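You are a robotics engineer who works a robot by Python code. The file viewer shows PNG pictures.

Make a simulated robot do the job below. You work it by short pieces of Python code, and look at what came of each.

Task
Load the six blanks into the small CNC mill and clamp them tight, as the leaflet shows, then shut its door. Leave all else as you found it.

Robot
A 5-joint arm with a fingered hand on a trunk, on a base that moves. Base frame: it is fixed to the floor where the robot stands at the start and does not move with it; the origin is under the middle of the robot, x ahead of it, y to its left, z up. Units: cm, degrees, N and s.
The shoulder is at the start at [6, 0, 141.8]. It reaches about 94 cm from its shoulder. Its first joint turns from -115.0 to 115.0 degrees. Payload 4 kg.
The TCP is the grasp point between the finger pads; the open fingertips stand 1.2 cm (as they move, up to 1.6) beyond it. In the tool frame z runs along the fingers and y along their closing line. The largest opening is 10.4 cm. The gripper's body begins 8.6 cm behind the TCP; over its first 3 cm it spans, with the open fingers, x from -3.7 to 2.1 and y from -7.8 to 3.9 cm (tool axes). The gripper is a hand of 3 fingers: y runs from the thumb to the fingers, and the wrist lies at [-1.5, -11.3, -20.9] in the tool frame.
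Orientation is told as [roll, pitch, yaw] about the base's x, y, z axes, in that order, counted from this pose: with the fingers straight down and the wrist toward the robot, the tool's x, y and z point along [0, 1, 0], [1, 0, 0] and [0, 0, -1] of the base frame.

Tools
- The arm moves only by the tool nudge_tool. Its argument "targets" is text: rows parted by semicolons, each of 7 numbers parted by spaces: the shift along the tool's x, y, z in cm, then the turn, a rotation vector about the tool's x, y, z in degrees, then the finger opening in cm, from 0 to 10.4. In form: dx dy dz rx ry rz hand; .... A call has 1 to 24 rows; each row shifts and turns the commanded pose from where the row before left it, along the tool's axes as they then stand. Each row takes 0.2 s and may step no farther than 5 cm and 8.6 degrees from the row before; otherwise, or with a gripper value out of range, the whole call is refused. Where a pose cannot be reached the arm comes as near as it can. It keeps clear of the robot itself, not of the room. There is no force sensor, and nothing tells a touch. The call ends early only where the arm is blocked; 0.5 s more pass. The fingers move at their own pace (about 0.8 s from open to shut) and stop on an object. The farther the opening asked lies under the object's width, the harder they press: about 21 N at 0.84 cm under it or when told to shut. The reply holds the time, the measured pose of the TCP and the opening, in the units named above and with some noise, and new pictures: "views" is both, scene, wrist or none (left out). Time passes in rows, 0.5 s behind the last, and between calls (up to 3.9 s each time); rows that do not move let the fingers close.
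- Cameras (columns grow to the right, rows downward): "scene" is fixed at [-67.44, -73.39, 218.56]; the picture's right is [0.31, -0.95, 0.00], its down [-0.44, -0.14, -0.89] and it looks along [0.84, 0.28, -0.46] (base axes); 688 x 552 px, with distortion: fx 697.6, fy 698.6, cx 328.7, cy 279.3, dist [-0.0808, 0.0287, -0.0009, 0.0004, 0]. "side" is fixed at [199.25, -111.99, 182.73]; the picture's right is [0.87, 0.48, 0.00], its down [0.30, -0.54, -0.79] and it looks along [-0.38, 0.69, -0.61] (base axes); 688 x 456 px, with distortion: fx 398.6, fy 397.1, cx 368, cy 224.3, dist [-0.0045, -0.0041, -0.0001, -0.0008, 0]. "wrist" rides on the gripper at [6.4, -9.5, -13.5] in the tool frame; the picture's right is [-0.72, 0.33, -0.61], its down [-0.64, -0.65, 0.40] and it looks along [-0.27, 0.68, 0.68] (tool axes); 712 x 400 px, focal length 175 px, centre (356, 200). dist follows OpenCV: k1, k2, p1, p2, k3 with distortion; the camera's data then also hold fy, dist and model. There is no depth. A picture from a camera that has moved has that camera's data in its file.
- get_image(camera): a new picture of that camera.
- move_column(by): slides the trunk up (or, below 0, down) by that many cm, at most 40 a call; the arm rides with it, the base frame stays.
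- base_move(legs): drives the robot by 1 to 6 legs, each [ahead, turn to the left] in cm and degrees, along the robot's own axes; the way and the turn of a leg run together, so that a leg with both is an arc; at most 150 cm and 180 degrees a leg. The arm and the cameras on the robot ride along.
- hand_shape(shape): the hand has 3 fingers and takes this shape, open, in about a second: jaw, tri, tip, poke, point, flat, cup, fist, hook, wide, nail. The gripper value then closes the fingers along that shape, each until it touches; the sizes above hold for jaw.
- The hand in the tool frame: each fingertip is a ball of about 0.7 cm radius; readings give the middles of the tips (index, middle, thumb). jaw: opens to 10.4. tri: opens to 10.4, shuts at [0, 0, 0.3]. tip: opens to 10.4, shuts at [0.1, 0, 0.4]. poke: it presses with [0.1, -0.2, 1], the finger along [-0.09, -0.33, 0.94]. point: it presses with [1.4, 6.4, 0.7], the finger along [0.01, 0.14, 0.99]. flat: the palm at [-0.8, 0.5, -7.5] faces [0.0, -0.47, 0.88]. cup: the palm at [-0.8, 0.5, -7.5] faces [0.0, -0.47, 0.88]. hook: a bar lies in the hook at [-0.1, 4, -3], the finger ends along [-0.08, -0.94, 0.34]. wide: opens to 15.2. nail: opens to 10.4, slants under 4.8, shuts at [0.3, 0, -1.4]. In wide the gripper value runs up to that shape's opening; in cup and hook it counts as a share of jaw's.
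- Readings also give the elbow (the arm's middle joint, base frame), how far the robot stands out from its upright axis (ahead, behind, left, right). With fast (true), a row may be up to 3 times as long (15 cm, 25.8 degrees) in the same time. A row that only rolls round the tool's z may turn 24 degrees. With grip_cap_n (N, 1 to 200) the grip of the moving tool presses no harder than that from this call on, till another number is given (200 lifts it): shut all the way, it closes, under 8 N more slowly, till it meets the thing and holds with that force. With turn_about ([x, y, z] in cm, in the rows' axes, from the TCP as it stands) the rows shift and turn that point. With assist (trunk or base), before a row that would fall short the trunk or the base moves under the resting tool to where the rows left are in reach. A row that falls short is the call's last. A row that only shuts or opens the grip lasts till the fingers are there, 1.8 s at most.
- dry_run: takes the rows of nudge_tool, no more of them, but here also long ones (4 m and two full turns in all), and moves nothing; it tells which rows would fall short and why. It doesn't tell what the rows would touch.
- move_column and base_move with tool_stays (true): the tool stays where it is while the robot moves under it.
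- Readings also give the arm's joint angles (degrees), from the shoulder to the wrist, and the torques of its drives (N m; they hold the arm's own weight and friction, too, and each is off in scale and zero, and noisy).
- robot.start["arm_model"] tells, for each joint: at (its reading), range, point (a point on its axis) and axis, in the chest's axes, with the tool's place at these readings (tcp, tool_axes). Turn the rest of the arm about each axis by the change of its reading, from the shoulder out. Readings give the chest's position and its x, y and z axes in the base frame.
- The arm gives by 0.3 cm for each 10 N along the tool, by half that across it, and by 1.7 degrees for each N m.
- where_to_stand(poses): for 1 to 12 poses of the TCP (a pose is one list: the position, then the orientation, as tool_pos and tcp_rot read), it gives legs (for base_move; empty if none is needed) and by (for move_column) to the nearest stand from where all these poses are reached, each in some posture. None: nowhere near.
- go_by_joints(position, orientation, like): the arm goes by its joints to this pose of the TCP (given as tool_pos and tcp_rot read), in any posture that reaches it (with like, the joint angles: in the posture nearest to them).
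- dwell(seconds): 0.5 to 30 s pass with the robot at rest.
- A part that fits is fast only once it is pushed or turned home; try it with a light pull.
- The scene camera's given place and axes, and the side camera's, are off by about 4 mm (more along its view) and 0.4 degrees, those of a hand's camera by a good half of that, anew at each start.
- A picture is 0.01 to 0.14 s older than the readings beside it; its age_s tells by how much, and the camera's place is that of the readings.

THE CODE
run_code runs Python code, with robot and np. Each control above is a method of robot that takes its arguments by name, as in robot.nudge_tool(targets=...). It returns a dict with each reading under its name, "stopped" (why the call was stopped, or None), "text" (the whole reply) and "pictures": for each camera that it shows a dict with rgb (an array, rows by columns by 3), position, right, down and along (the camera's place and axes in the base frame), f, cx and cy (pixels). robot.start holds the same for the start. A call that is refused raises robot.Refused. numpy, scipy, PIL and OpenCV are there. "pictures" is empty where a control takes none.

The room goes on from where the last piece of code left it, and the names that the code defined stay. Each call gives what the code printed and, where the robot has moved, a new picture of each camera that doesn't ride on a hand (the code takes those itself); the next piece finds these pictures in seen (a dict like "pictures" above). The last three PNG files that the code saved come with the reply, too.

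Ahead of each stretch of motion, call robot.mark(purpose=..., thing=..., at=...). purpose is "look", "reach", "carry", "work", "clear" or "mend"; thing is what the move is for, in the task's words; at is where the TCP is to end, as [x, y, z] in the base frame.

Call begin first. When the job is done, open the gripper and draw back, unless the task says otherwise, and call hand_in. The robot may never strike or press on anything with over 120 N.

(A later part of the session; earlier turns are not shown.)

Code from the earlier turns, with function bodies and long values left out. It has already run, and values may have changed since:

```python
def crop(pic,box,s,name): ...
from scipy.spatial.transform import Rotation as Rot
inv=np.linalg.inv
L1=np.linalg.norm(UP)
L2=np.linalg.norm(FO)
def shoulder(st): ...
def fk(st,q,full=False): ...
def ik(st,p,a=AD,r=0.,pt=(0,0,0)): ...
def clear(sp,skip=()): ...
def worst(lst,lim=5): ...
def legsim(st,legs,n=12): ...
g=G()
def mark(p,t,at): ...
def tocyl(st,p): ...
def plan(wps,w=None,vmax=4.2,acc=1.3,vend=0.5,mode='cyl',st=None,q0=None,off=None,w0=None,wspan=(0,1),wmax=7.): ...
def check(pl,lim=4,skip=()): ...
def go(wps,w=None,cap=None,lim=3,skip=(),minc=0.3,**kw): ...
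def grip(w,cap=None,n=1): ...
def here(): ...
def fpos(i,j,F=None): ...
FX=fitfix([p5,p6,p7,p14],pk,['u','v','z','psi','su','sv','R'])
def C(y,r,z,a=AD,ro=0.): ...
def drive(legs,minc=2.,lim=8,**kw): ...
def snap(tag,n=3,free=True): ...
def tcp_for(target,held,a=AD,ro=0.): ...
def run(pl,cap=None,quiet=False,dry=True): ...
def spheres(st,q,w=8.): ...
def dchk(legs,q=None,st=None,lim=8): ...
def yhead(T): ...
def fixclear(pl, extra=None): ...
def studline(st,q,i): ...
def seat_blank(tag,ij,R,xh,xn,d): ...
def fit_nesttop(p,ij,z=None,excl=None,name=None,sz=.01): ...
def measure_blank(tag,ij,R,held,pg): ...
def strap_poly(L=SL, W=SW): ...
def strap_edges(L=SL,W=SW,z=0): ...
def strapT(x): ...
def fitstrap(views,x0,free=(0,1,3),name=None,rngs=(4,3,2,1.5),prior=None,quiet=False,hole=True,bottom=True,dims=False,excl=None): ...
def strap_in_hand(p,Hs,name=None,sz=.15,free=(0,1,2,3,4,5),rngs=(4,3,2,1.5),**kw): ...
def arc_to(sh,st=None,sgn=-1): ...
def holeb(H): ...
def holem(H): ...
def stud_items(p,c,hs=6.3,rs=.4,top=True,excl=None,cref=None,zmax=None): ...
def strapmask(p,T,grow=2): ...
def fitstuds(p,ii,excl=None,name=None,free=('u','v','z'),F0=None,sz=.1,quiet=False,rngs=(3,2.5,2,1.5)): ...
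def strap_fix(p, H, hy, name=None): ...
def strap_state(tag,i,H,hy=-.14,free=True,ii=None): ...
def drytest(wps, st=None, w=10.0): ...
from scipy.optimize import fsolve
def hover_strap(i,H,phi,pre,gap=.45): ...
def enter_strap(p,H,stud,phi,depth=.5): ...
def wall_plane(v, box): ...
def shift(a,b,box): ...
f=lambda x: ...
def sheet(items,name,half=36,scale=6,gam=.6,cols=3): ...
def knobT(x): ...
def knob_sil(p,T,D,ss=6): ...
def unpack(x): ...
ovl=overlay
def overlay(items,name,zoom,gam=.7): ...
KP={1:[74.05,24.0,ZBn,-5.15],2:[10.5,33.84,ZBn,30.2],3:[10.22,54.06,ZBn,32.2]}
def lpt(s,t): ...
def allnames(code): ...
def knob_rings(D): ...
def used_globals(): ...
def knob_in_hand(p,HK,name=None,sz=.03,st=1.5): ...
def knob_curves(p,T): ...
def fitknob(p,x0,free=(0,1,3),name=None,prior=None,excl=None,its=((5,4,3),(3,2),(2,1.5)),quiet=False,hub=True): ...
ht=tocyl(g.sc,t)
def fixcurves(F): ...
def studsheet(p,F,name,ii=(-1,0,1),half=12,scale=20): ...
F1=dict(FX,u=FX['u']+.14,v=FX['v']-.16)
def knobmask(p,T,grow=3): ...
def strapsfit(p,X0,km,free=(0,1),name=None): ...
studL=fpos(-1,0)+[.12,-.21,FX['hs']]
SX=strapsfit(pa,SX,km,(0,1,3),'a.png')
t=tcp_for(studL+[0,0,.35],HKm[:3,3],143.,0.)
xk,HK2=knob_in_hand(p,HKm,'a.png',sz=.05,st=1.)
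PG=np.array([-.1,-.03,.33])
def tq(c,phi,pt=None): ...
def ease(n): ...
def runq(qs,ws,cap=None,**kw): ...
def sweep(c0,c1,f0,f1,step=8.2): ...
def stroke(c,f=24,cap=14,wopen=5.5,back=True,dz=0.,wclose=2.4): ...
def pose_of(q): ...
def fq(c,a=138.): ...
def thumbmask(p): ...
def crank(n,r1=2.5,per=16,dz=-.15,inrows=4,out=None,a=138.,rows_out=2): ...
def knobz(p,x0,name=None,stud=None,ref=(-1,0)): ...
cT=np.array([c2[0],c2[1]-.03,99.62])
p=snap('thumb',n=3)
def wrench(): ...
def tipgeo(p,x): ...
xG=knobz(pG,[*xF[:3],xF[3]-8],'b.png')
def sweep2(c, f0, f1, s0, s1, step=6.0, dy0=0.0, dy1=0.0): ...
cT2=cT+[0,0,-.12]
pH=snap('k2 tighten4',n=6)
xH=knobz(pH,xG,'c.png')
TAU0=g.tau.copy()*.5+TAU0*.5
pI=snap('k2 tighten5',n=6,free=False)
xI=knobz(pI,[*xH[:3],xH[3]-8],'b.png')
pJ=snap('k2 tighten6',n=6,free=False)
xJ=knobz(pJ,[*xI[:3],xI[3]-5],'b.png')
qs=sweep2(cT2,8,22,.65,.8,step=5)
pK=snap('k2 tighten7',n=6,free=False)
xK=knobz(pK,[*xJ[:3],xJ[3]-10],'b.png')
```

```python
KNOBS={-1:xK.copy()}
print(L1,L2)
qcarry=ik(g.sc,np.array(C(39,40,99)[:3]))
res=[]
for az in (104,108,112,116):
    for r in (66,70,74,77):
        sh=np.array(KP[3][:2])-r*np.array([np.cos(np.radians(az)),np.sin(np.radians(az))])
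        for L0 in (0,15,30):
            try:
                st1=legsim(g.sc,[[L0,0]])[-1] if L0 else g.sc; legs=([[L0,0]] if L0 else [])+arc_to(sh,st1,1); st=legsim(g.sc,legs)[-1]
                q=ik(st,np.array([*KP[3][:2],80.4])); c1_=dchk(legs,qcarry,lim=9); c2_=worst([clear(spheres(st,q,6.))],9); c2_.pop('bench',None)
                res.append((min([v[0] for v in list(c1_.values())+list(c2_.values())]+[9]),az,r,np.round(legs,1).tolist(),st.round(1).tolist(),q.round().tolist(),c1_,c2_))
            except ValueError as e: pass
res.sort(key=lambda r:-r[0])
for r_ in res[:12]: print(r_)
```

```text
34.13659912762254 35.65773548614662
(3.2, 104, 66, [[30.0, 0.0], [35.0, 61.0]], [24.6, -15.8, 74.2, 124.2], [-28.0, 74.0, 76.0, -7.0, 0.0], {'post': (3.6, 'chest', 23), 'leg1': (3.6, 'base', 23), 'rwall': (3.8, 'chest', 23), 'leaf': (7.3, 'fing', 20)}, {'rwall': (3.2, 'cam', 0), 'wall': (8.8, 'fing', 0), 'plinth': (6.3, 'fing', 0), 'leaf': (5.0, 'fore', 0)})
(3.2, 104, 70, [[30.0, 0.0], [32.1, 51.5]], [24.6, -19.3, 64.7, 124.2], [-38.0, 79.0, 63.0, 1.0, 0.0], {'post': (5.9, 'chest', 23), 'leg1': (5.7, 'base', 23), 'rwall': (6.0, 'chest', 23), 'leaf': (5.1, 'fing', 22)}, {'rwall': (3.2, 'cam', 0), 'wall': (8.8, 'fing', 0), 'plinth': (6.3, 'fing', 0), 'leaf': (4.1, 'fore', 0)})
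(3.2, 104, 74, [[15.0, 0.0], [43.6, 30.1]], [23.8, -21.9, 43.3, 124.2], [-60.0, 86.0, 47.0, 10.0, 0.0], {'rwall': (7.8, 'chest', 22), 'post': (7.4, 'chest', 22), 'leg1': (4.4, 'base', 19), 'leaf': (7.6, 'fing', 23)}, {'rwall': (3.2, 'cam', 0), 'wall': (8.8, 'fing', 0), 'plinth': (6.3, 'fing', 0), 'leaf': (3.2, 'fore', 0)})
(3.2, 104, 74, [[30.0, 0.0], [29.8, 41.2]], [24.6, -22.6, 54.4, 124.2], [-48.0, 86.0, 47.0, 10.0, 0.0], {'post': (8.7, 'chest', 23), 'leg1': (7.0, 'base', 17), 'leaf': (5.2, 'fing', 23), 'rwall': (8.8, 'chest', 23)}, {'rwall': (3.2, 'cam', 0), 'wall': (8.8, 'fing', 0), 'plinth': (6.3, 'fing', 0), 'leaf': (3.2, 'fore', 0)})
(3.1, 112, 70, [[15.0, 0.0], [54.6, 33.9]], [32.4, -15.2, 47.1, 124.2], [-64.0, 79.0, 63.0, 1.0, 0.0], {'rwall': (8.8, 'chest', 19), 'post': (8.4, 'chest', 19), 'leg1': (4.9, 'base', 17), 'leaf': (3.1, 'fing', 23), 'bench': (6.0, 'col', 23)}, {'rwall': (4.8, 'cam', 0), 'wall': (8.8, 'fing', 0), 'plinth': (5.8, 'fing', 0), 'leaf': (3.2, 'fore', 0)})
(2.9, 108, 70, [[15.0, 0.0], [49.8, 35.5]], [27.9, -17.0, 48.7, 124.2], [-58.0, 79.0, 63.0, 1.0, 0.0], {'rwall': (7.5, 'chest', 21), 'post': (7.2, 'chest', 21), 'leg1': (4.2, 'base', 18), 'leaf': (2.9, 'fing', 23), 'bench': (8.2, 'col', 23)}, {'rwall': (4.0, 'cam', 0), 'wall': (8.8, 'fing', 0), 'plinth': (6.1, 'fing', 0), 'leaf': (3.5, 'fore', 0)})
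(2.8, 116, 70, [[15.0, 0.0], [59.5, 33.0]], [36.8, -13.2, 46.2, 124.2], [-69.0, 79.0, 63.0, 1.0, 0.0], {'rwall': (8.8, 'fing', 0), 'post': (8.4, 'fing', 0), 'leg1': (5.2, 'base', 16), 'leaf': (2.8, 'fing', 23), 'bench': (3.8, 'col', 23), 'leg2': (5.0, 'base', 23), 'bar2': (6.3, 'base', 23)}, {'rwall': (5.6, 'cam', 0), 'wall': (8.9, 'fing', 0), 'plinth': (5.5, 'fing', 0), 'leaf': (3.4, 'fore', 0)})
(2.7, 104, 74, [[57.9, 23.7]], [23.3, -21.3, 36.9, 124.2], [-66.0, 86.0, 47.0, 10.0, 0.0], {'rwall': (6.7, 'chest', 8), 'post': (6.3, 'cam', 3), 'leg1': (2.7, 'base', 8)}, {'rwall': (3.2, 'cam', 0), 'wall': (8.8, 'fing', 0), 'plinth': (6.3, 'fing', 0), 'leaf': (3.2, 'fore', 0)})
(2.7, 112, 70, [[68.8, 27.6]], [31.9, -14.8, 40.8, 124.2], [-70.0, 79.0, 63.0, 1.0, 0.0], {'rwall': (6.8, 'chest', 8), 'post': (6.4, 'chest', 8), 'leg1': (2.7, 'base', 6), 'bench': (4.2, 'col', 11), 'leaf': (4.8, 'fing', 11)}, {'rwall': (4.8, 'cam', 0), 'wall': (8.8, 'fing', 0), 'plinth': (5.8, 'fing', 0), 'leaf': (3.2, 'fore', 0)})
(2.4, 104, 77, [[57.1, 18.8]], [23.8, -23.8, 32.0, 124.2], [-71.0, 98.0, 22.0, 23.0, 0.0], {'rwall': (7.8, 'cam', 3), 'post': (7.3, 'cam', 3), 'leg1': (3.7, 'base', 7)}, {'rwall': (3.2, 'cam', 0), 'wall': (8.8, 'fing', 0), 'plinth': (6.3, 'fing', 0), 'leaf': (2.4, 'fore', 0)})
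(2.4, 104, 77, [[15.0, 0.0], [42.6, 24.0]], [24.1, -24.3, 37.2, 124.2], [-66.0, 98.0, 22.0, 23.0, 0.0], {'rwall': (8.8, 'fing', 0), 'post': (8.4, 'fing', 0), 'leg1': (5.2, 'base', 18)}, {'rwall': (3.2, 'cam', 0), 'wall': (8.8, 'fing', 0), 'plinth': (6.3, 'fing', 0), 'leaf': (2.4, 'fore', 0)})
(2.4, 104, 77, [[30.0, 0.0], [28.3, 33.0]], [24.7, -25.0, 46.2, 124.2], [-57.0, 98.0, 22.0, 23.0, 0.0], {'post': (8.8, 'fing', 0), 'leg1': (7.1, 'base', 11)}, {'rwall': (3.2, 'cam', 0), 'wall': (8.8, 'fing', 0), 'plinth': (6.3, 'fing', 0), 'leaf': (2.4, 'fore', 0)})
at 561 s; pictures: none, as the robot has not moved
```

```python
cur=(fk(g.sc,g.qc)@[*PG,1])[:3]; g.off=np.array([-.1,.15,-.12])
mark('clear','first star knob',C(39,40,99)[:3])
qs=[g.qc.copy(),tq(cur*.5+cT2*.5+[0,0,.5],21)]; runq(qs,[6.2]*2,quiet=True)
h0=tocyl(g.sc,cT2)
pl=plan([pose_of(tq(cT2+[0,0,3.2],14)),C(h0[0]-2,51,105),C(h0[0]-12,43,104),C(h0[0]-28,39.7,102),C(39,39.8,100)],w=6.4); c=check(pl,6,('plate',)); print(len(pl['ws']),c,max(q[2] for q in pl['qs']))
assert min(v[0] for v in c.values())>2.5; run(pl,cap=14)
mark('reach','second star knob',(*KP[3][:2],80.3))
az,r=107,69; sh=np.array(KP[3][:2])-r*np.array([np.cos(np.radians(az)),np.sin(np.radians(az))])
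legs=[[30,0]]+arc_to(sh,legsim(g.sc,[[30,0]])[-1],1); print(dchk(legs)); drive(legs)
g.off=np.array([0,0,-.15]); t=np.array([*KP[3][:2],83.]); ht=tocyl(g.sc,t); print(ht,ht[0]+g.sc[2])
pl=plan([C(ht[0]+1,48,97),C(ht[0]+.7,58,91),C(ht[0],ht[1]-3.5,85.4),(*t,143,0)]); print(len(pl['ws']),check(pl,7),max(q[2] for q in pl['qs']))
```

```text
18 {'post': (2.4, 'fing', 12), 'rwall': (3.8, 'fing', 13)} 144.64196888396097
Traceback (most recent call last):
  File "code247", line 6, in <module>
    assert min(v[0] for v in c.values())>2.5; run(pl,cap=14)
           ^^^^^^^^^^^^^^^^^^^^^^^^^^^^^^^^^
AssertionError
at 563 s; pictures: scene, side
```

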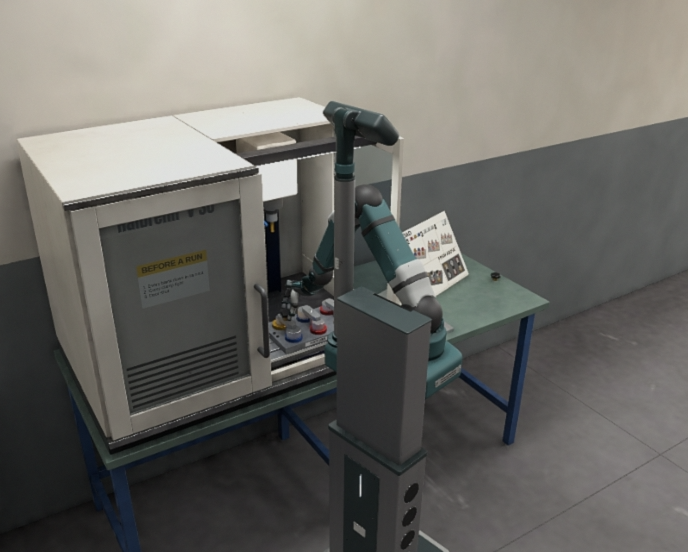

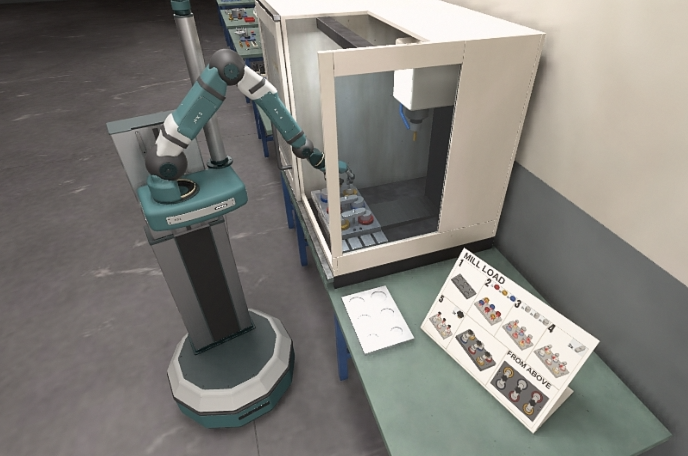

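```python
pl=plan([pose_of(tq(cT2+[0,0,3.2],14)),C(h0[0]-2,51,105),C(h0[0]-12,42.5,103),C(h0[0]-28,38.4,99.5),C(39,38.6,98.5)],w=6.); c=check(pl,6,('plate',)); print(len(pl['ws']),c,max(q[2] for q in pl['qs']))
assert min(v[0] for v in c.values())>2.9 and max(q[2] for q in pl['qs'])<147; run(pl,cap=14)
mark('reach','second star knob',(*KP[3][:2],80.3))
az,r=107,69; sh=np.array(KP[3][:2])-r*np.array([np.cos(np.radians(az)),np.sin(np.radians(az))])
legs=[[30,0]]+arc_to(sh,legsim(g.sc,[[30,0]])[-1],1); print(dchk(legs)); drive(legs)
g.off=np.array([0,0,-.15]); t=np.array([*KP[3][:2],83.]); ht=tocyl(g.sc,t); print(ht,ht[0]+g.sc[2])
pl=plan([C(ht[0]+1,48,96),C(ht[0]+.7,58,91),C(ht[0],ht[1]-3.5,85.4),(*t,143,0)],w=6.4); print(len(pl['ws']),check(pl,7),max(q[2] for q in pl['qs']))
```

```text
18 {'rwall': (5.2, 'fing', 13), 'post': (3.9, 'fing', 12)} 146.51234945558897
rows 18 t 566.9 tcp [  0.54 -13.87  98.65] err [-0.29  0.08  0.03] zs 124.14 w 5.99 tau [-0.05 -8.12 -2.49 -0.78 -0.03]
{'leg1': (7.0, 'base', 20), 'leaf': (1.3, 'fing', 23)}
legs [[30.0, 0.0], [35.9, 50.2]] near {'leg1': (7.0, 'base', 20), 'leaf': (1.3, 'fing', 23)}
Traceback (most recent call last):
  File "code248", line 5, in <module>
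    legs=[[30,0]]+arc_to(sh,legsim(g.sc,[[30,0]])[-1],1); print(dchk(legs)); drive(legs)
                                                                             ~~~~~^^^^^^
RuntimeError: too near
at 567 s; pictures: scene, side
```

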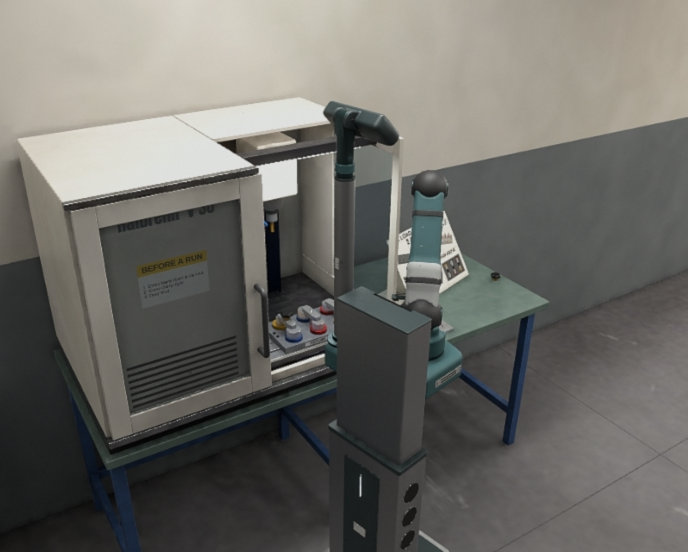

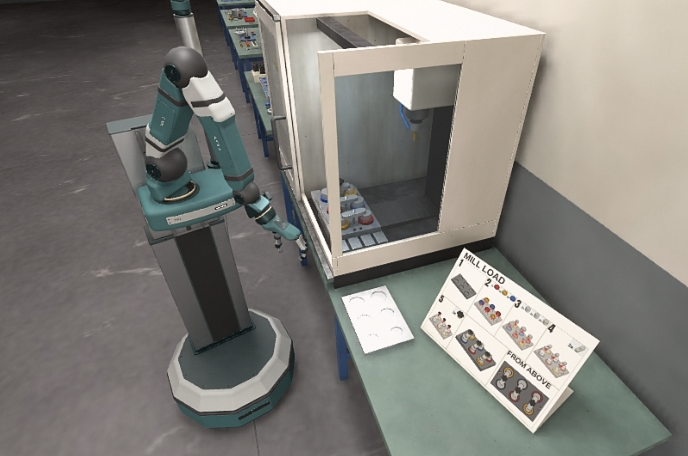

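```python
res=[]
for az in (105,107,109,112):
    for r in (69,71,73,75):
        sh=np.array(KP[3][:2])-r*np.array([np.cos(np.radians(az)),np.sin(np.radians(az))])
        for L0 in (8,15,22,30):
            try:
                st1=legsim(g.sc,[[L0,0]])[-1]; legs=[[L0,0]]+arc_to(sh,st1,1); st=legsim(g.sc,legs)[-1]
                q=ik(st,np.array([*KP[3][:2],80.4])); c1_=dchk(legs,lim=7); c2_=worst([clear(spheres(st,q,6.))],5); c2_.pop('bench',None)
                res.append((min([v[0]-1.5 for v in c1_.values()]+[v[0] for v in c2_.values()]+[9]),az,r,np.round(legs,1).tolist(),st.round(1).tolist(),q.round().tolist(),c1_,c2_))
            except ValueError as e: pass
res.sort(key=lambda r:-r[0])
for r_ in res[:8]: print(r_)
```

```text
(3.2, 105, 73, [[22.0, 0.0], [38.6, 35.9]], [25.2, -21.0, 49.1, 124.2], [-55.0, 84.0, 51.0, 7.0, 0.0], {'leg1': (5.5, 'base', 18), 'leaf': (6.0, 'fing', 23)}, {'rwall': (3.4, 'cam', 0), 'leaf': (3.2, 'fore', 0)})
(3.2, 105, 73, [[30.0, 0.0], [31.4, 42.6]], [25.7, -21.4, 55.8, 124.2], [-48.0, 84.0, 51.0, 7.0, 0.0], {'leaf': (4.9, 'fing', 23)}, {'rwall': (3.4, 'cam', 0), 'leaf': (3.2, 'fore', 0)})
(3.1, 109, 71, [[15.0, 0.0], [50.7, 33.2]], [29.2, -17.4, 46.4, 124.2], [-61.0, 80.0, 60.0, 3.0, 0.0], {'leg1': (4.7, 'base', 18), 'leaf': (5.0, 'fing', 23)}, {'rwall': (4.2, 'cam', 0), 'leaf': (3.1, 'fore', 0)})
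(3.0999999999999996, 105, 69, [[30.0, 0.0], [33.8, 52.6]], [25.6, -18.1, 65.8, 124.2], [-38.0, 77.0, 67.0, -1.0, 0.0], {'leg1': (5.9, 'base', 23), 'leaf': (4.6, 'fing', 22), 'rwall': (6.2, 'chest', 23), 'post': (6.2, 'chest', 23)}, {'rwall': (3.4, 'cam', 0), 'leaf': (4.2, 'fore', 0)})
(2.9000000000000004, 105, 73, [[15.0, 0.0], [45.2, 31.5]], [24.8, -20.7, 44.7, 124.2], [-59.0, 84.0, 51.0, 7.0, 0.0], {'leg1': (4.4, 'base', 19)}, {'rwall': (3.4, 'cam', 0), 'leaf': (3.2, 'fore', 0)})
(2.9, 112, 71, [[15.0, 0.0], [54.3, 32.1]], [32.6, -16.0, 45.3, 124.2], [-65.0, 80.0, 60.0, 3.0, 0.0], {'leg1': (5.1, 'base', 17), 'bench': (6.5, 'col', 23), 'leaf': (5.0, 'fing', 23)}, {'rwall': (4.8, 'cam', 0), 'leaf': (2.9, 'fore', 0)})
(2.8, 107, 71, [[15.0, 0.0], [48.3, 34.2]], [26.9, -18.3, 47.4, 124.2], [-58.0, 80.0, 60.0, 3.0, 0.0], {'leg1': (4.3, 'base', 18), 'leaf': (4.8, 'fing', 23)}, {'rwall': (3.8, 'cam', 0), 'leaf': (3.4, 'fore', 0)})
(2.8, 107, 73, [[15.0, 0.0], [47.6, 30.4]], [27.2, -19.9, 43.6, 124.2], [-62.0, 84.0, 51.0, 7.0, 0.0], {'leg1': (4.7, 'base', 18)}, {'rwall': (3.8, 'cam', 0), 'leaf': (2.8, 'fore', 0)})
at 567 s; pictures: none, as the robot has not moved
```

```python
az,r=108.7,71; sh=np.array(KP[3][:2])-r*np.array([np.cos(np.radians(az)),np.sin(np.radians(az))])
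legs=[[15,0]]+arc_to(sh,legsim(g.sc,[[15,0]])[-1],1); drive(legs)
g.off=np.array([0,0,-.15]); t=np.array([*KP[3][:2],83.]); ht=tocyl(g.sc,t); print(ht,ht[0]+g.sc[2],tocyl(g.sc,here()))
pl=plan([C(ht[0]-8,39.5,98),C(ht[0]+1.5,48,95),C(ht[0]+.7,59,90.5),C(ht[0],ht[1]-3.5,85.4),(*t,143,0)],w=6.4); print(len(pl['ws']),check(pl,7),max(q[2] for q in pl['qs']))
```

```text
legs [[15.0, 0.0], [50.3, 33.3]] near {'leg1': (4.6, 'base', 18), 'post': (7.8, 'chest', 20), 'leaf': (5.0, 'fing', 23)}
stand [ 28.51 -18.19  45.85 124.18] shoulder [ 32.69 -13.89 124.18] d [-0.24 -0.07 -0.16] dq [-0.38  0.03 -0.16  0.22  0.5 ]
[np.float64(62.453635013273384), np.float64(71.56580574366495), np.float64(83.0)] 108.30259100249259 [np.float64(38.745870970482144), np.float64(38.543151726069965), np.float64(98.48)]
15 {'leaf': (1.3, 'fing', 4), 'rwall': (4.1, 'cam', 14), 'bench': (4.8, 'thumb', 14), 'plinth': (6.5, 'fing', 14)} 145.85548359369312
at 571 s; pictures: scene, side
```

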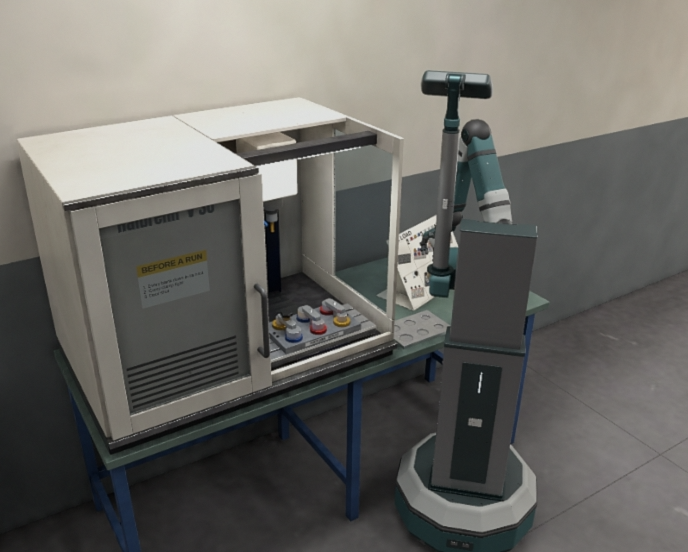

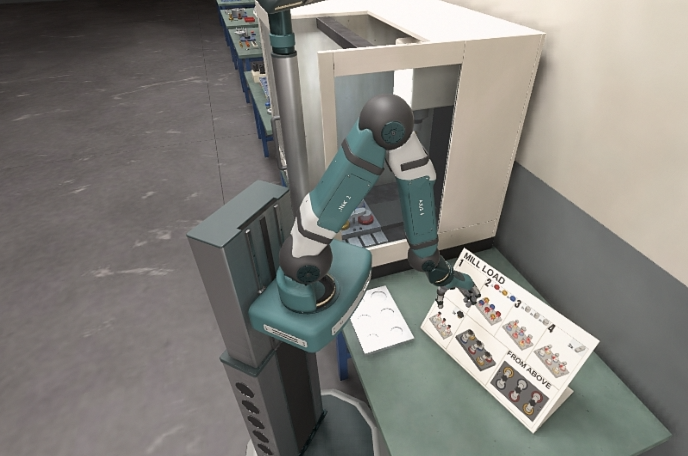

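```python
best=None
for y1,z1,y2,r2,y3 in [(-10,100,1,40,3),(-10,100,3,40,4),(-9,99.5,4,41,4.5),(-10,100,2,39.5,3.5)]:
    pl=plan([C(ht[0]+y1,38.7,z1),C(ht[0]+y2,r2,100),C(ht[0]+y3,49,96),C(ht[0]+1.3,59,90.5),C(ht[0],ht[1]-3.5,85.4),(*t,143,0)],w=6.4,wspan=(.6,1)); c=check(pl,7); m_=min(v[0] for v in c.values()); print(len(pl['ws']),c,max(q[2] for q in pl['qs']))
    if max(q[2] for q in pl['qs'])<147 and (best is None or m_>best[0]+.05): best=(m_,pl)
assert best[0]>2.8; run(best[1]); p=snap('k3 hover'); xk=fitknob(p,KP[3],name='a.png'); print((inv(p['T'])@knobT(xk))[:3,3],g.tips.tolist())
```

```text
16 {'leaf': (2.3, 'roll', 9), 'rwall': (4.1, 'cam', 15), 'bench': (4.8, 'thumb', 15), 'plinth': (6.5, 'fing', 15)} 146.04787126385065
17 {'leaf': (2.3, 'roll', 10), 'rwall': (4.1, 'cam', 16), 'bench': (4.8, 'thumb', 16), 'plinth': (6.5, 'fing', 16)} 146.04862691537042
17 {'leaf': (2.3, 'roll', 10), 'rwall': (4.1, 'cam', 16), 'bench': (4.8, 'thumb', 16), 'plinth': (6.5, 'fing', 16)} 145.94101014629584
17 {'leaf': (2.3, 'roll', 10), 'rwall': (4.1, 'cam', 16), 'bench': (4.8, 'thumb', 16), 'plinth': (6.5, 'fing', 16)} 146.0476553628854
Traceback (most recent call last):
  File "code251", line 5, in <module>
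    assert best[0]>2.8; run(best[1]); p=snap('k3 hover'); xk=fitknob(p,KP[3],name='a.png'); print((inv(p['T'])@knobT(xk))[:3,3],g.tips.tolist())
           ^^^^^^^^^^^
AssertionError
at 571 s; pictures: none, as the robot has not moved
```

```python
pl=plan([C(ht[0]-10,38.7,100),C(ht[0]+2,40,99),C(ht[0]+4.5,49,93),C(ht[0]+3.2,59,87.5),C(ht[0]+1,ht[1]-4,84.8),(*t,143,0)],w=6.4,wspan=(.6,1)); c=check(pl,7); print(len(pl['ws']),c,max(q[2] for q in pl['qs']))
assert min(v[0] for v in c.values())>2.8; run(pl); p=snap('k3 hover'); xk=fitknob(p,KP[3],name='a.png'); print((inv(p['T'])@knobT(xk))[:3,3],g.tips.tolist())
```

```text
17 {'leaf': (3.1, 'wrist', 11), 'rwall': (4.1, 'cam', 16), 'bench': (4.8, 'thumb', 16), 'plinth': (6.5, 'fing', 16)} 146.0587365731364
rows 17 t 574.7 tcp [10.08 54.06 83.08] err [-0.14 -0.   -0.07] zs 124.18 w 6.16 tau [ -0.19 -16.01  -6.28  -0.76  -0.03]
snap 170 k3 hover tcp [10.03 54.   83.08] off [-0.19 -0.06 -0.07] (z pic 83.08 read 83.08 cmd 83.15) tilt [-0.23 -0.34] yhead 107.1
fit [10.32 53.93 31.74] sd [0.01 0.02 0.92] n [11, 32, 5, 7, 7, 12] med 0.28
[-0.28 -0.13  5.03] [[0.67, 3.91, 0.42], [-1.14, 3.82, 0.38], [0.01, -3.86, 0.22]]
at 575 s; pictures: scene, side, a.png
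```

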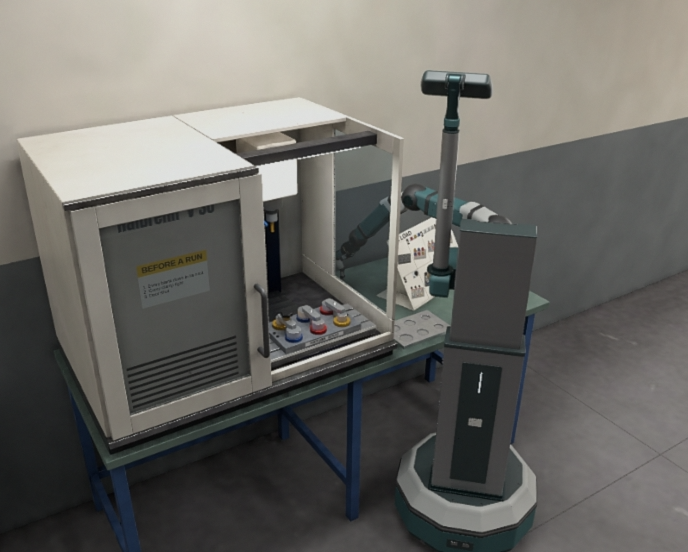

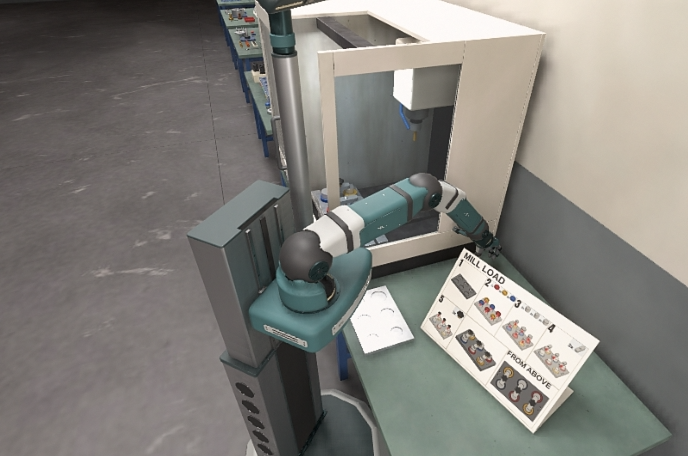

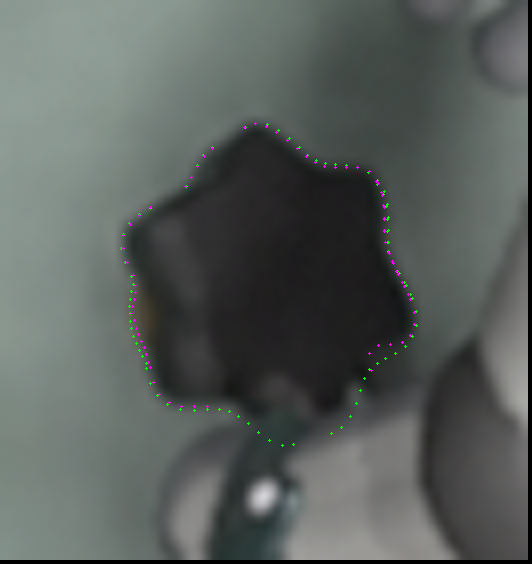

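```python
t=tcp_for([xk[0],xk[1],80.27],[-.12,0,0],143.,0.)
go([(*t,143.,0.)],w=5.6,mode='lin',skip=('bench',),vmax=1.,vend=.4)
grip(2.4,14); p=snap('k3 gripped'); xk3=fitknob(p,xk,name='b.png'); HK=inv(p['T'])@knobT(xk3); print(HK); crop(p,(290,170,420,300),7,'c.png'); tipgeo(p,xk3)
```

```text
near {'leaf': (2.9, 'fore', 3)}
rows 4 t 575.8 tcp [10.27 54.1  80.14] err [-0.12  0.14 -0.2 ] zs 124.18 w 5.53 tau [ -0.5  -16.25  -6.25  -0.83   0.01]
grip w 3.48 tips [[0.57, 2.42, 0.36], [-1.26, 2.39, 0.46], [0.03, -2.62, 0.34]] tcp [10.27 54.11 80.16] err [-0.12  0.16 -0.18] tau [ -0.36 -16.31  -6.19  -0.64  -0.01] None
snap 171 k3 gripped tcp [10.18 54.13 80.27] off [-0.22  0.17 -0.06] (z pic 80.33 read 80.16 cmd 80.34) tilt [-0.13 -0.33] yhead 107.1
fit [10.25 54.12 31.03] sd [0.01 0.02 1.09] n [4, 3, 15, 4, 6, 0, 15] med 0.13
[[-0.97  0.24  0.   -0.08]
 [ 0.24  0.97 -0.   -0.02]
 [-0.   -0.   -1.    2.22]
 [ 0.    0.    0.    1.  ]]
   index r 2.53  from crest -29  h 1.85
   middle r 2.69  from crest -10  h 1.75
   thumb r 2.59  from crest 14  h 1.89
at 577 s; pictures: scene, side, b.png, c.png
```

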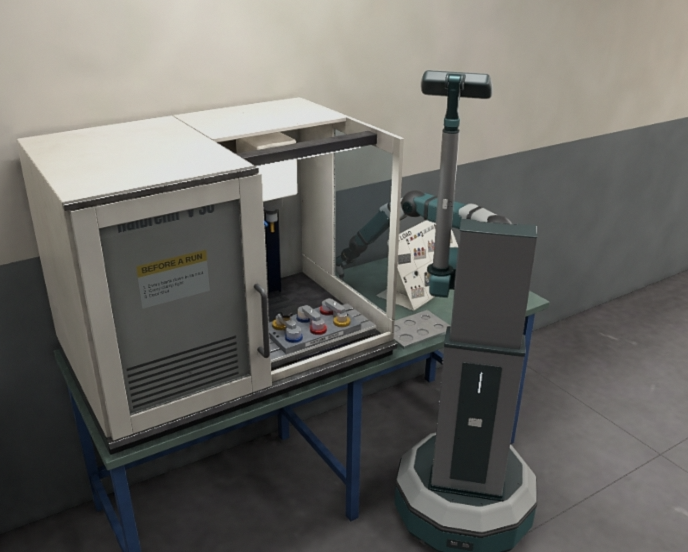

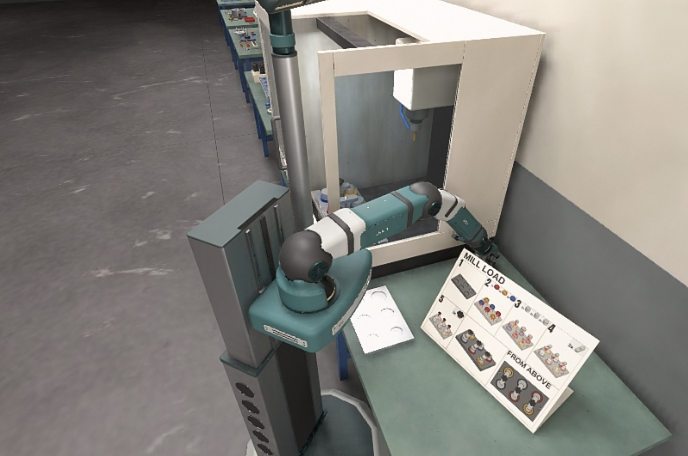

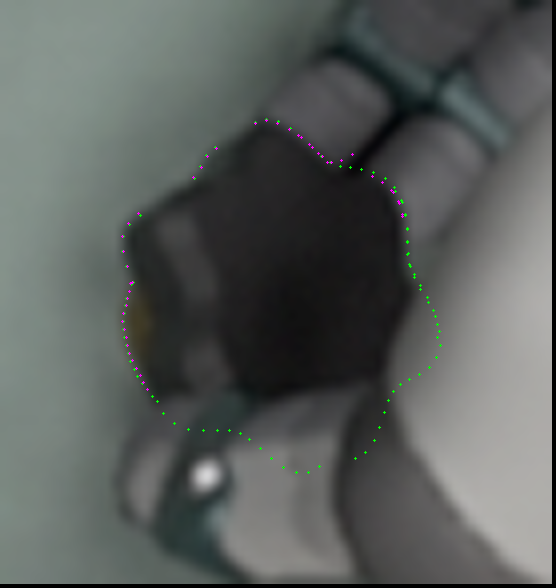

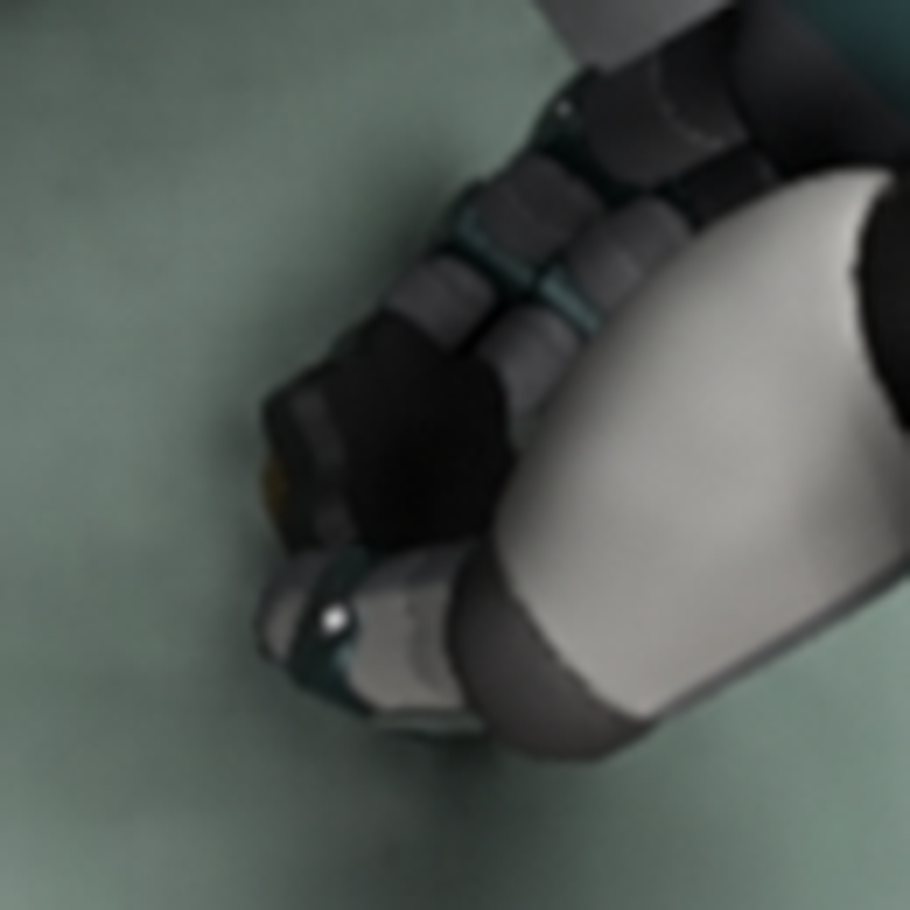

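```python
g.hold=3.48; mark('carry','second star knob',fpos(0,0)+[0,0,8.2])
h0=tocyl(g.sc,here())
pl=plan([C(h0[0]+.1,h0[1]-.4,82.8),C(h0[0]+1,h0[1]-4,85),C(h0[0]+3.2,59,87.8),C(h0[0]+4.5,49,93.3),C(h0[0]+2,40,99),C(h0[0]-10,38.7,100),C(39,38.7,100)],acc=1.); c=check(pl,7); print(len(pl['ws']),c,max(q[2] for q in pl['qs']))
assert max(q[2] for q in pl['qs'])<146.8 and c['leaf'][0]>2.7
run(pl); p=snap('k3 lifted'); print(g.tips.tolist()); xk,HK1=knob_in_hand(p,HK,'a.png',st=.7)
f=lambda x:shoulder(legsim(g.sc,[[x[0],x[1]],[-14,0]])[-1])[:2]-np.array((-24.5,-44.5))
x=fsolve(f,[-50,-33]); legs=[[x[0],x[1]],[-14,0]]; print(legs,legsim(g.sc,legs)[-1],dchk(legs))
```

```text
18 {'bench': (3.0, 'thumb', 0), 'rwall': (4.2, 'cam', 0), 'plinth': (6.7, 'fing', 0), 'leaf': (3.1, 'wrist', 3)} 146.30484579871052
rows 18 t 581.2 tcp [ 36.53  24.51 100.02] err [ 0.14  0.03 -0.04] zs 124.18 w 3.37 tau [-0.07 -7.85 -2.93 -0.74 -0.02]
snap 172 k3 lifted tcp [ 36.35  24.54 100.01] off [-0.04  0.06 -0.06] (z pic 100.00 read 100.02 cmd 100.06) tilt [-0.2  -0.08] yhead 82.4
[[0.59, 2.28, 0.49], [-1.26, 2.39, 0.46], [0.03, -2.62, 0.34]]
fit [36.41 24.65 97.55  4.01  0.26  1.21] sd [0.05 0.08 0.1  1.13 0.69 0.97] n [4, 4, 16, 0, 5, 6, 0, 17] med 0.14
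in hand [-0.05  0.11  2.46] axis [-1.05 -0.2 ]
[[np.float64(-52.27229859329486), np.float64(-34.337016751047955)], [-14, 0]] [-30.38 -45.7   11.51 124.18] {'leg1': (4.7, 'base', 4)}
at 581 s; pictures: scene, side, a.png
```

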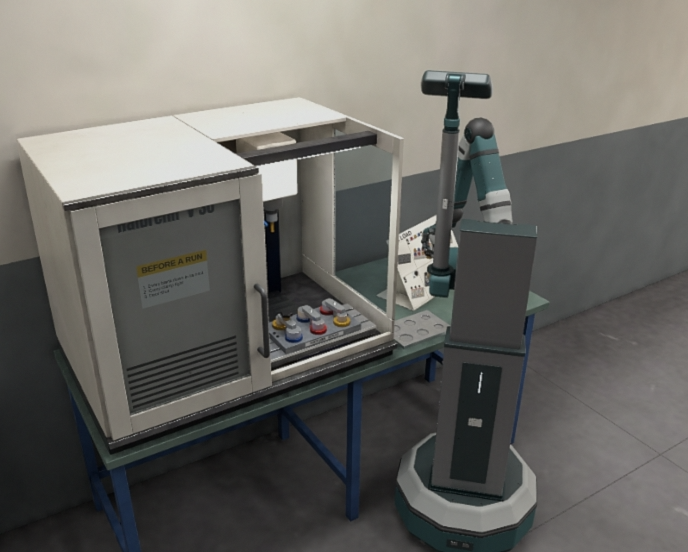

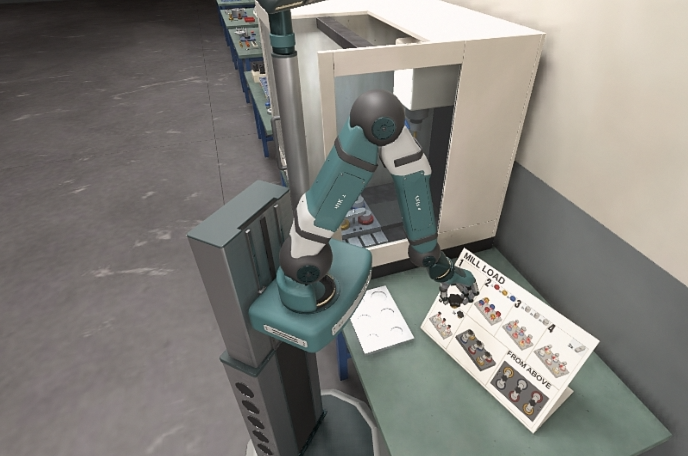

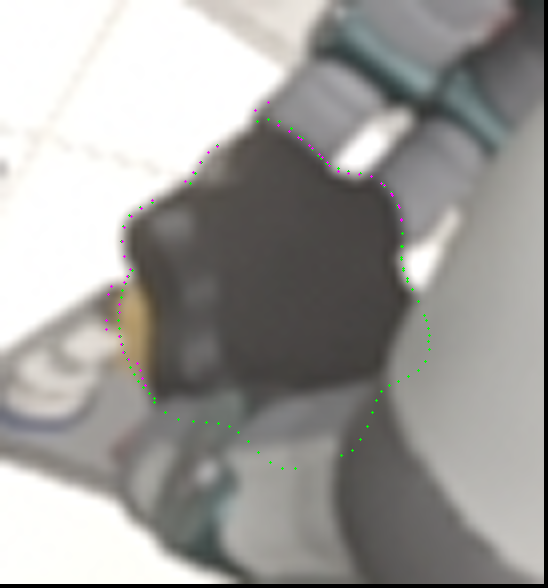

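```python
drive(legs)
def knob_xy(p,HK,name=None):
    T=p['T']@HK; hd=np.degrees(np.arctan2(T[1,0],T[0,0])); rv=(Rot.from_matrix(T[:3,:3])*Rot.from_euler('z',-hd,degrees=True)).as_rotvec(degrees=True)
    x=fitknob(p,[*T[:3,3],hd,rv[0],rv[1]],free=(0,1,3),name=name,its=((3,2),(2,1.5))); H=inv(p['T'])@knobT(x); print('in hand',H[:3,3]); return x,H
def hover_knob(i,HK,gap=2.2):
    g.off=np.array([-.05,.25,-.2]); stud=fpos(i,0)+[.05,-.08,FX['hs']]; t=tcp_for(stud+[0,0,gap],HK[:3,3],143.,0.); ht=tocyl(g.sc,t); print(t,ht)
    yp=np.degrees(np.arctan2(-.6-shoulder(g.sc)[1],-3.9-shoulder(g.sc)[0]))-g.sc[2]
    pl=plan([C(yp+4,39.2,102),C(yp+4+(ht[0]-yp-4)*.6,43.5,104.3),C(ht[0]-1,50,104.8),C(ht[0],ht[1]-2.5,104),(*t,143.,0.)],acc=1.); c=check(pl,7,('plate',)); print(len(pl['ws']),c,fixclear(pl),max(q[2] for q in pl['qs'])); return pl,c
pl,c=hover_knob(0,HK); assert min([v[0] for v in c.values()]+[9])>3 and max(q[2] for q in pl['qs'])<146.8
run(pl); pa=snap('k3 hover stud',n=8); xk,HK1=knob_xy(pa,HK,'a.png')
S2=strapsfit(pa,SX,knobmask(pa,pa['T']@HK)|knobmask(pa,knobT(KNOBS[-1])),name=None); d=np.array([S2[i][:2]-SX[i][:2] for i in (-1,0,1)]); print(d)
F2=dict(F1,u=F1['u']+d[1,0],v=F1['v']+d[1,1]); studsheet(pa,F2,'b.png',ii=(0,1)); ovl(pa,fixcurves(F2),(230,130,440,380),4,'c.png')
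```

```text
legs [[-52.3, -34.3], [-14.0, 0.0]] near {'leg1': (4.7, 'base', 4)}
stand [-30.22 -45.59  11.68 123.99] shoulder [-24.35 -44.38 123.99] d [-0.09  0.06  0.07] dq [-0.37 -0.1  -0.02  0.12  0.3 ]
[-25.13  11.92 103.06] [np.float64(79.10774402403382), np.float64(56.303745748710135), np.float64(103.06151489826465)]
14 {'rwall': (6.5, 'fing', 3), 'post': (4.9, 'fing', 3)} (4.26, 'fing', 0, 13) 146.27002283872955
rows 14 t 589.0 tcp [-25.25  11.55 103.36] err [-0.17 -0.12  0.1 ] zs 123.99 w 3.4 tau [ -0.19 -11.1   -6.04  -0.8   -0.02]
snap 173 k3 hover stud tcp [-25.32  11.67 103.31] off [-0.24 -0.    0.05] (z pic 103.38 read 103.36 cmd 103.26) tilt [-0.19  0.1 ] yhead 89.2
fit [-25.24  11.64  10.87] sd [0.01 0.02 0.9 ] n [2, 4, 3, 15, 4, 7, 1, 16] med 0.17
in hand [-0.08 -0.03  2.22]
[[-0.14  0.08]
 [-0.12  0.1 ]
 [-0.16  0.03]]
at 589 s; pictures: scene, side, a.png, b.png, c.png
```

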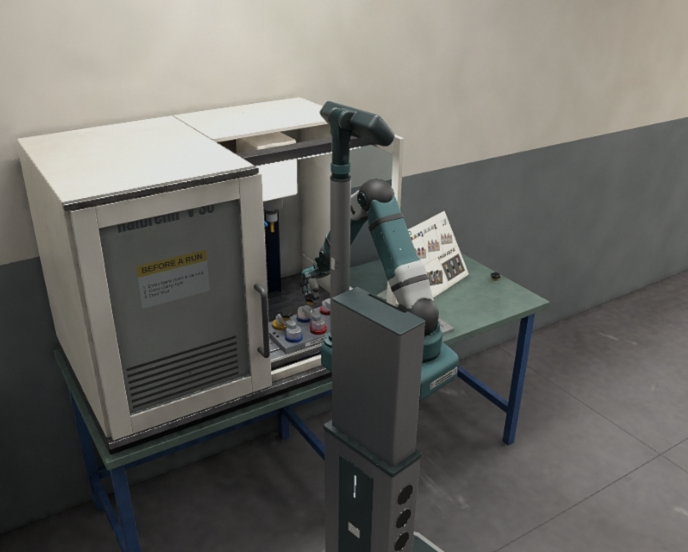

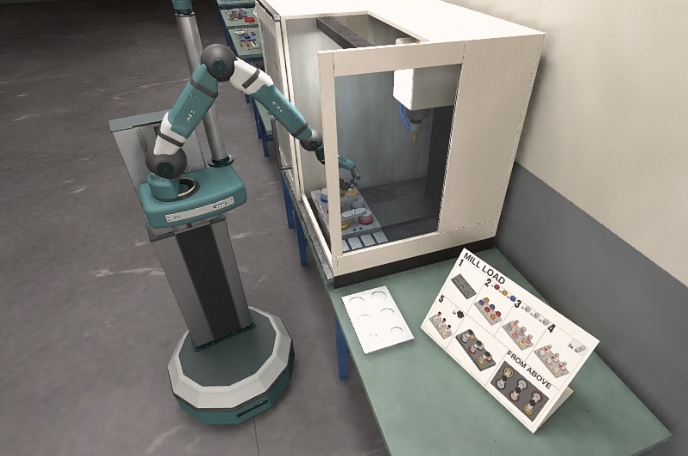

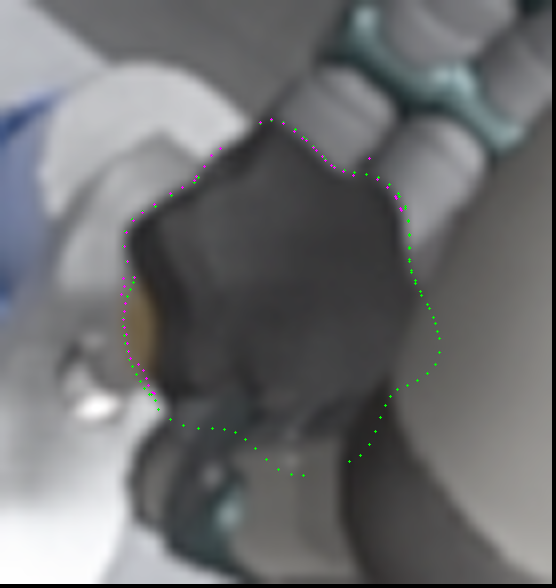

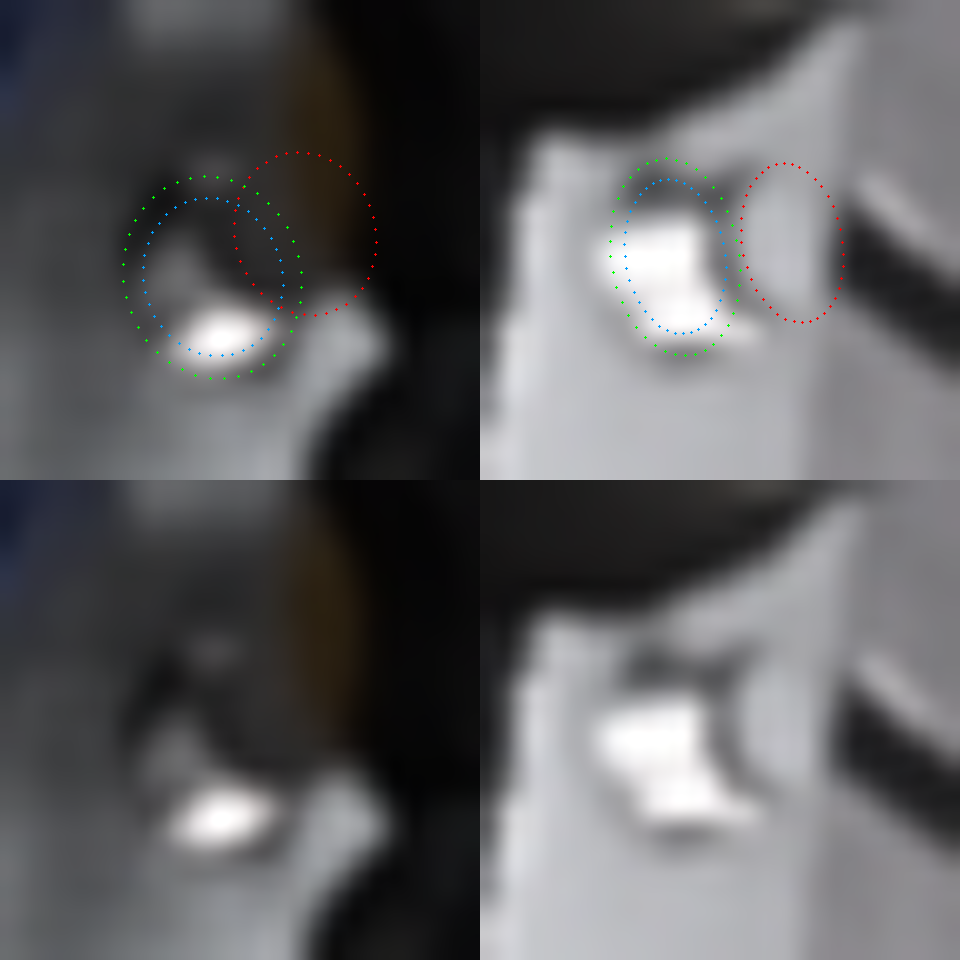

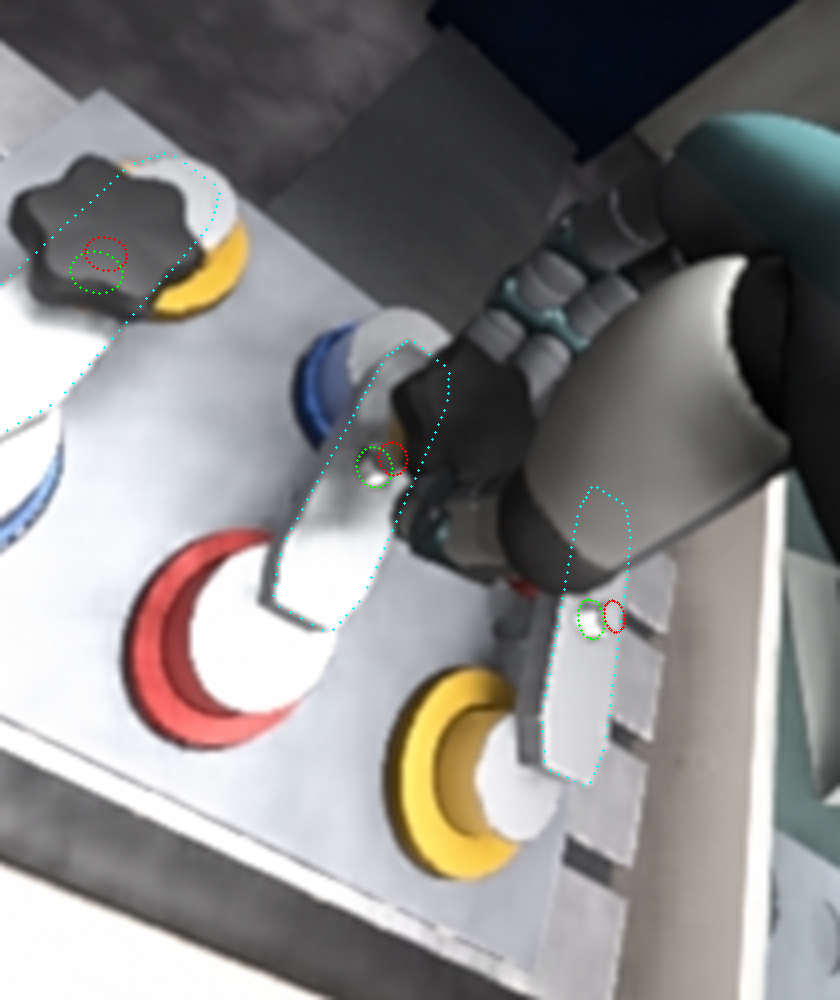

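```python
STUD={-1:studL,0:fpos(0,0,F1)+[-.02,-.02,FX['hs']],1:fpos(1,0,F1)+[-.02,-.02,FX['hs']]}
def scene_shift(p,ii,Ts):
    km=np.zeros((400,712),bool)
    for T in list(Ts)+[knobT(k) for k in KNOBS.values()]: km|=knobmask(p,T)
    S=strapsfit(p,{i:SX[i] for i in ii},km); d=np.array([S[i][:2]-SX[i][:2] for i in ii]); print('shifts',d.tolist() and np.round(d,2).tolist()); return np.r_[d.mean(0),0]
HKm=HK1.copy(); stud=STUD[0]+[*d[1],0]
mark('work','second star knob onto the middle stud',stud+[0,0,1.5])
t=tcp_for(stud+[0,0,.35],HKm[:3,3],143.,0.); go([(*(t+[0,0,.6]),143.,0.),(*t,143.,0.)],mode='lin',skip=('plate',),vmax=.7,vend=.3)
p=snap('k3 low',n=6); ds=scene_shift(p,(0,1),[p['T']@HKm]); e=(p['T']@HKm)[:3,3]-STUD[0]-ds; print('hub - stud',e)
ovl(p,fixcurves(dict(F1,u=F1['u']+ds[0],v=F1['v']+ds[1])),(260,190,440,380),5,'c.png')
```

```text
rows 4 t 590.2 tcp [-25.06  11.98 101.36] err [-0.12  0.05  0.2 ] zs 123.99 w 3.42 tau [ -0.24 -11.56  -5.49  -0.9   -0.02]
snap 174 k3 low tcp [-25.06  12.04 101.25] off [-0.13  0.11  0.09] (z pic 101.31 read 101.36 cmd 101.16) tilt [-0.02  0.18] yhead 89.1
shifts [[-0.07, 0.14], [-0.11, 0.06]]
hub - stud [0.09 0.12 0.39]
at 590 s; pictures: scene, side, c.png
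```

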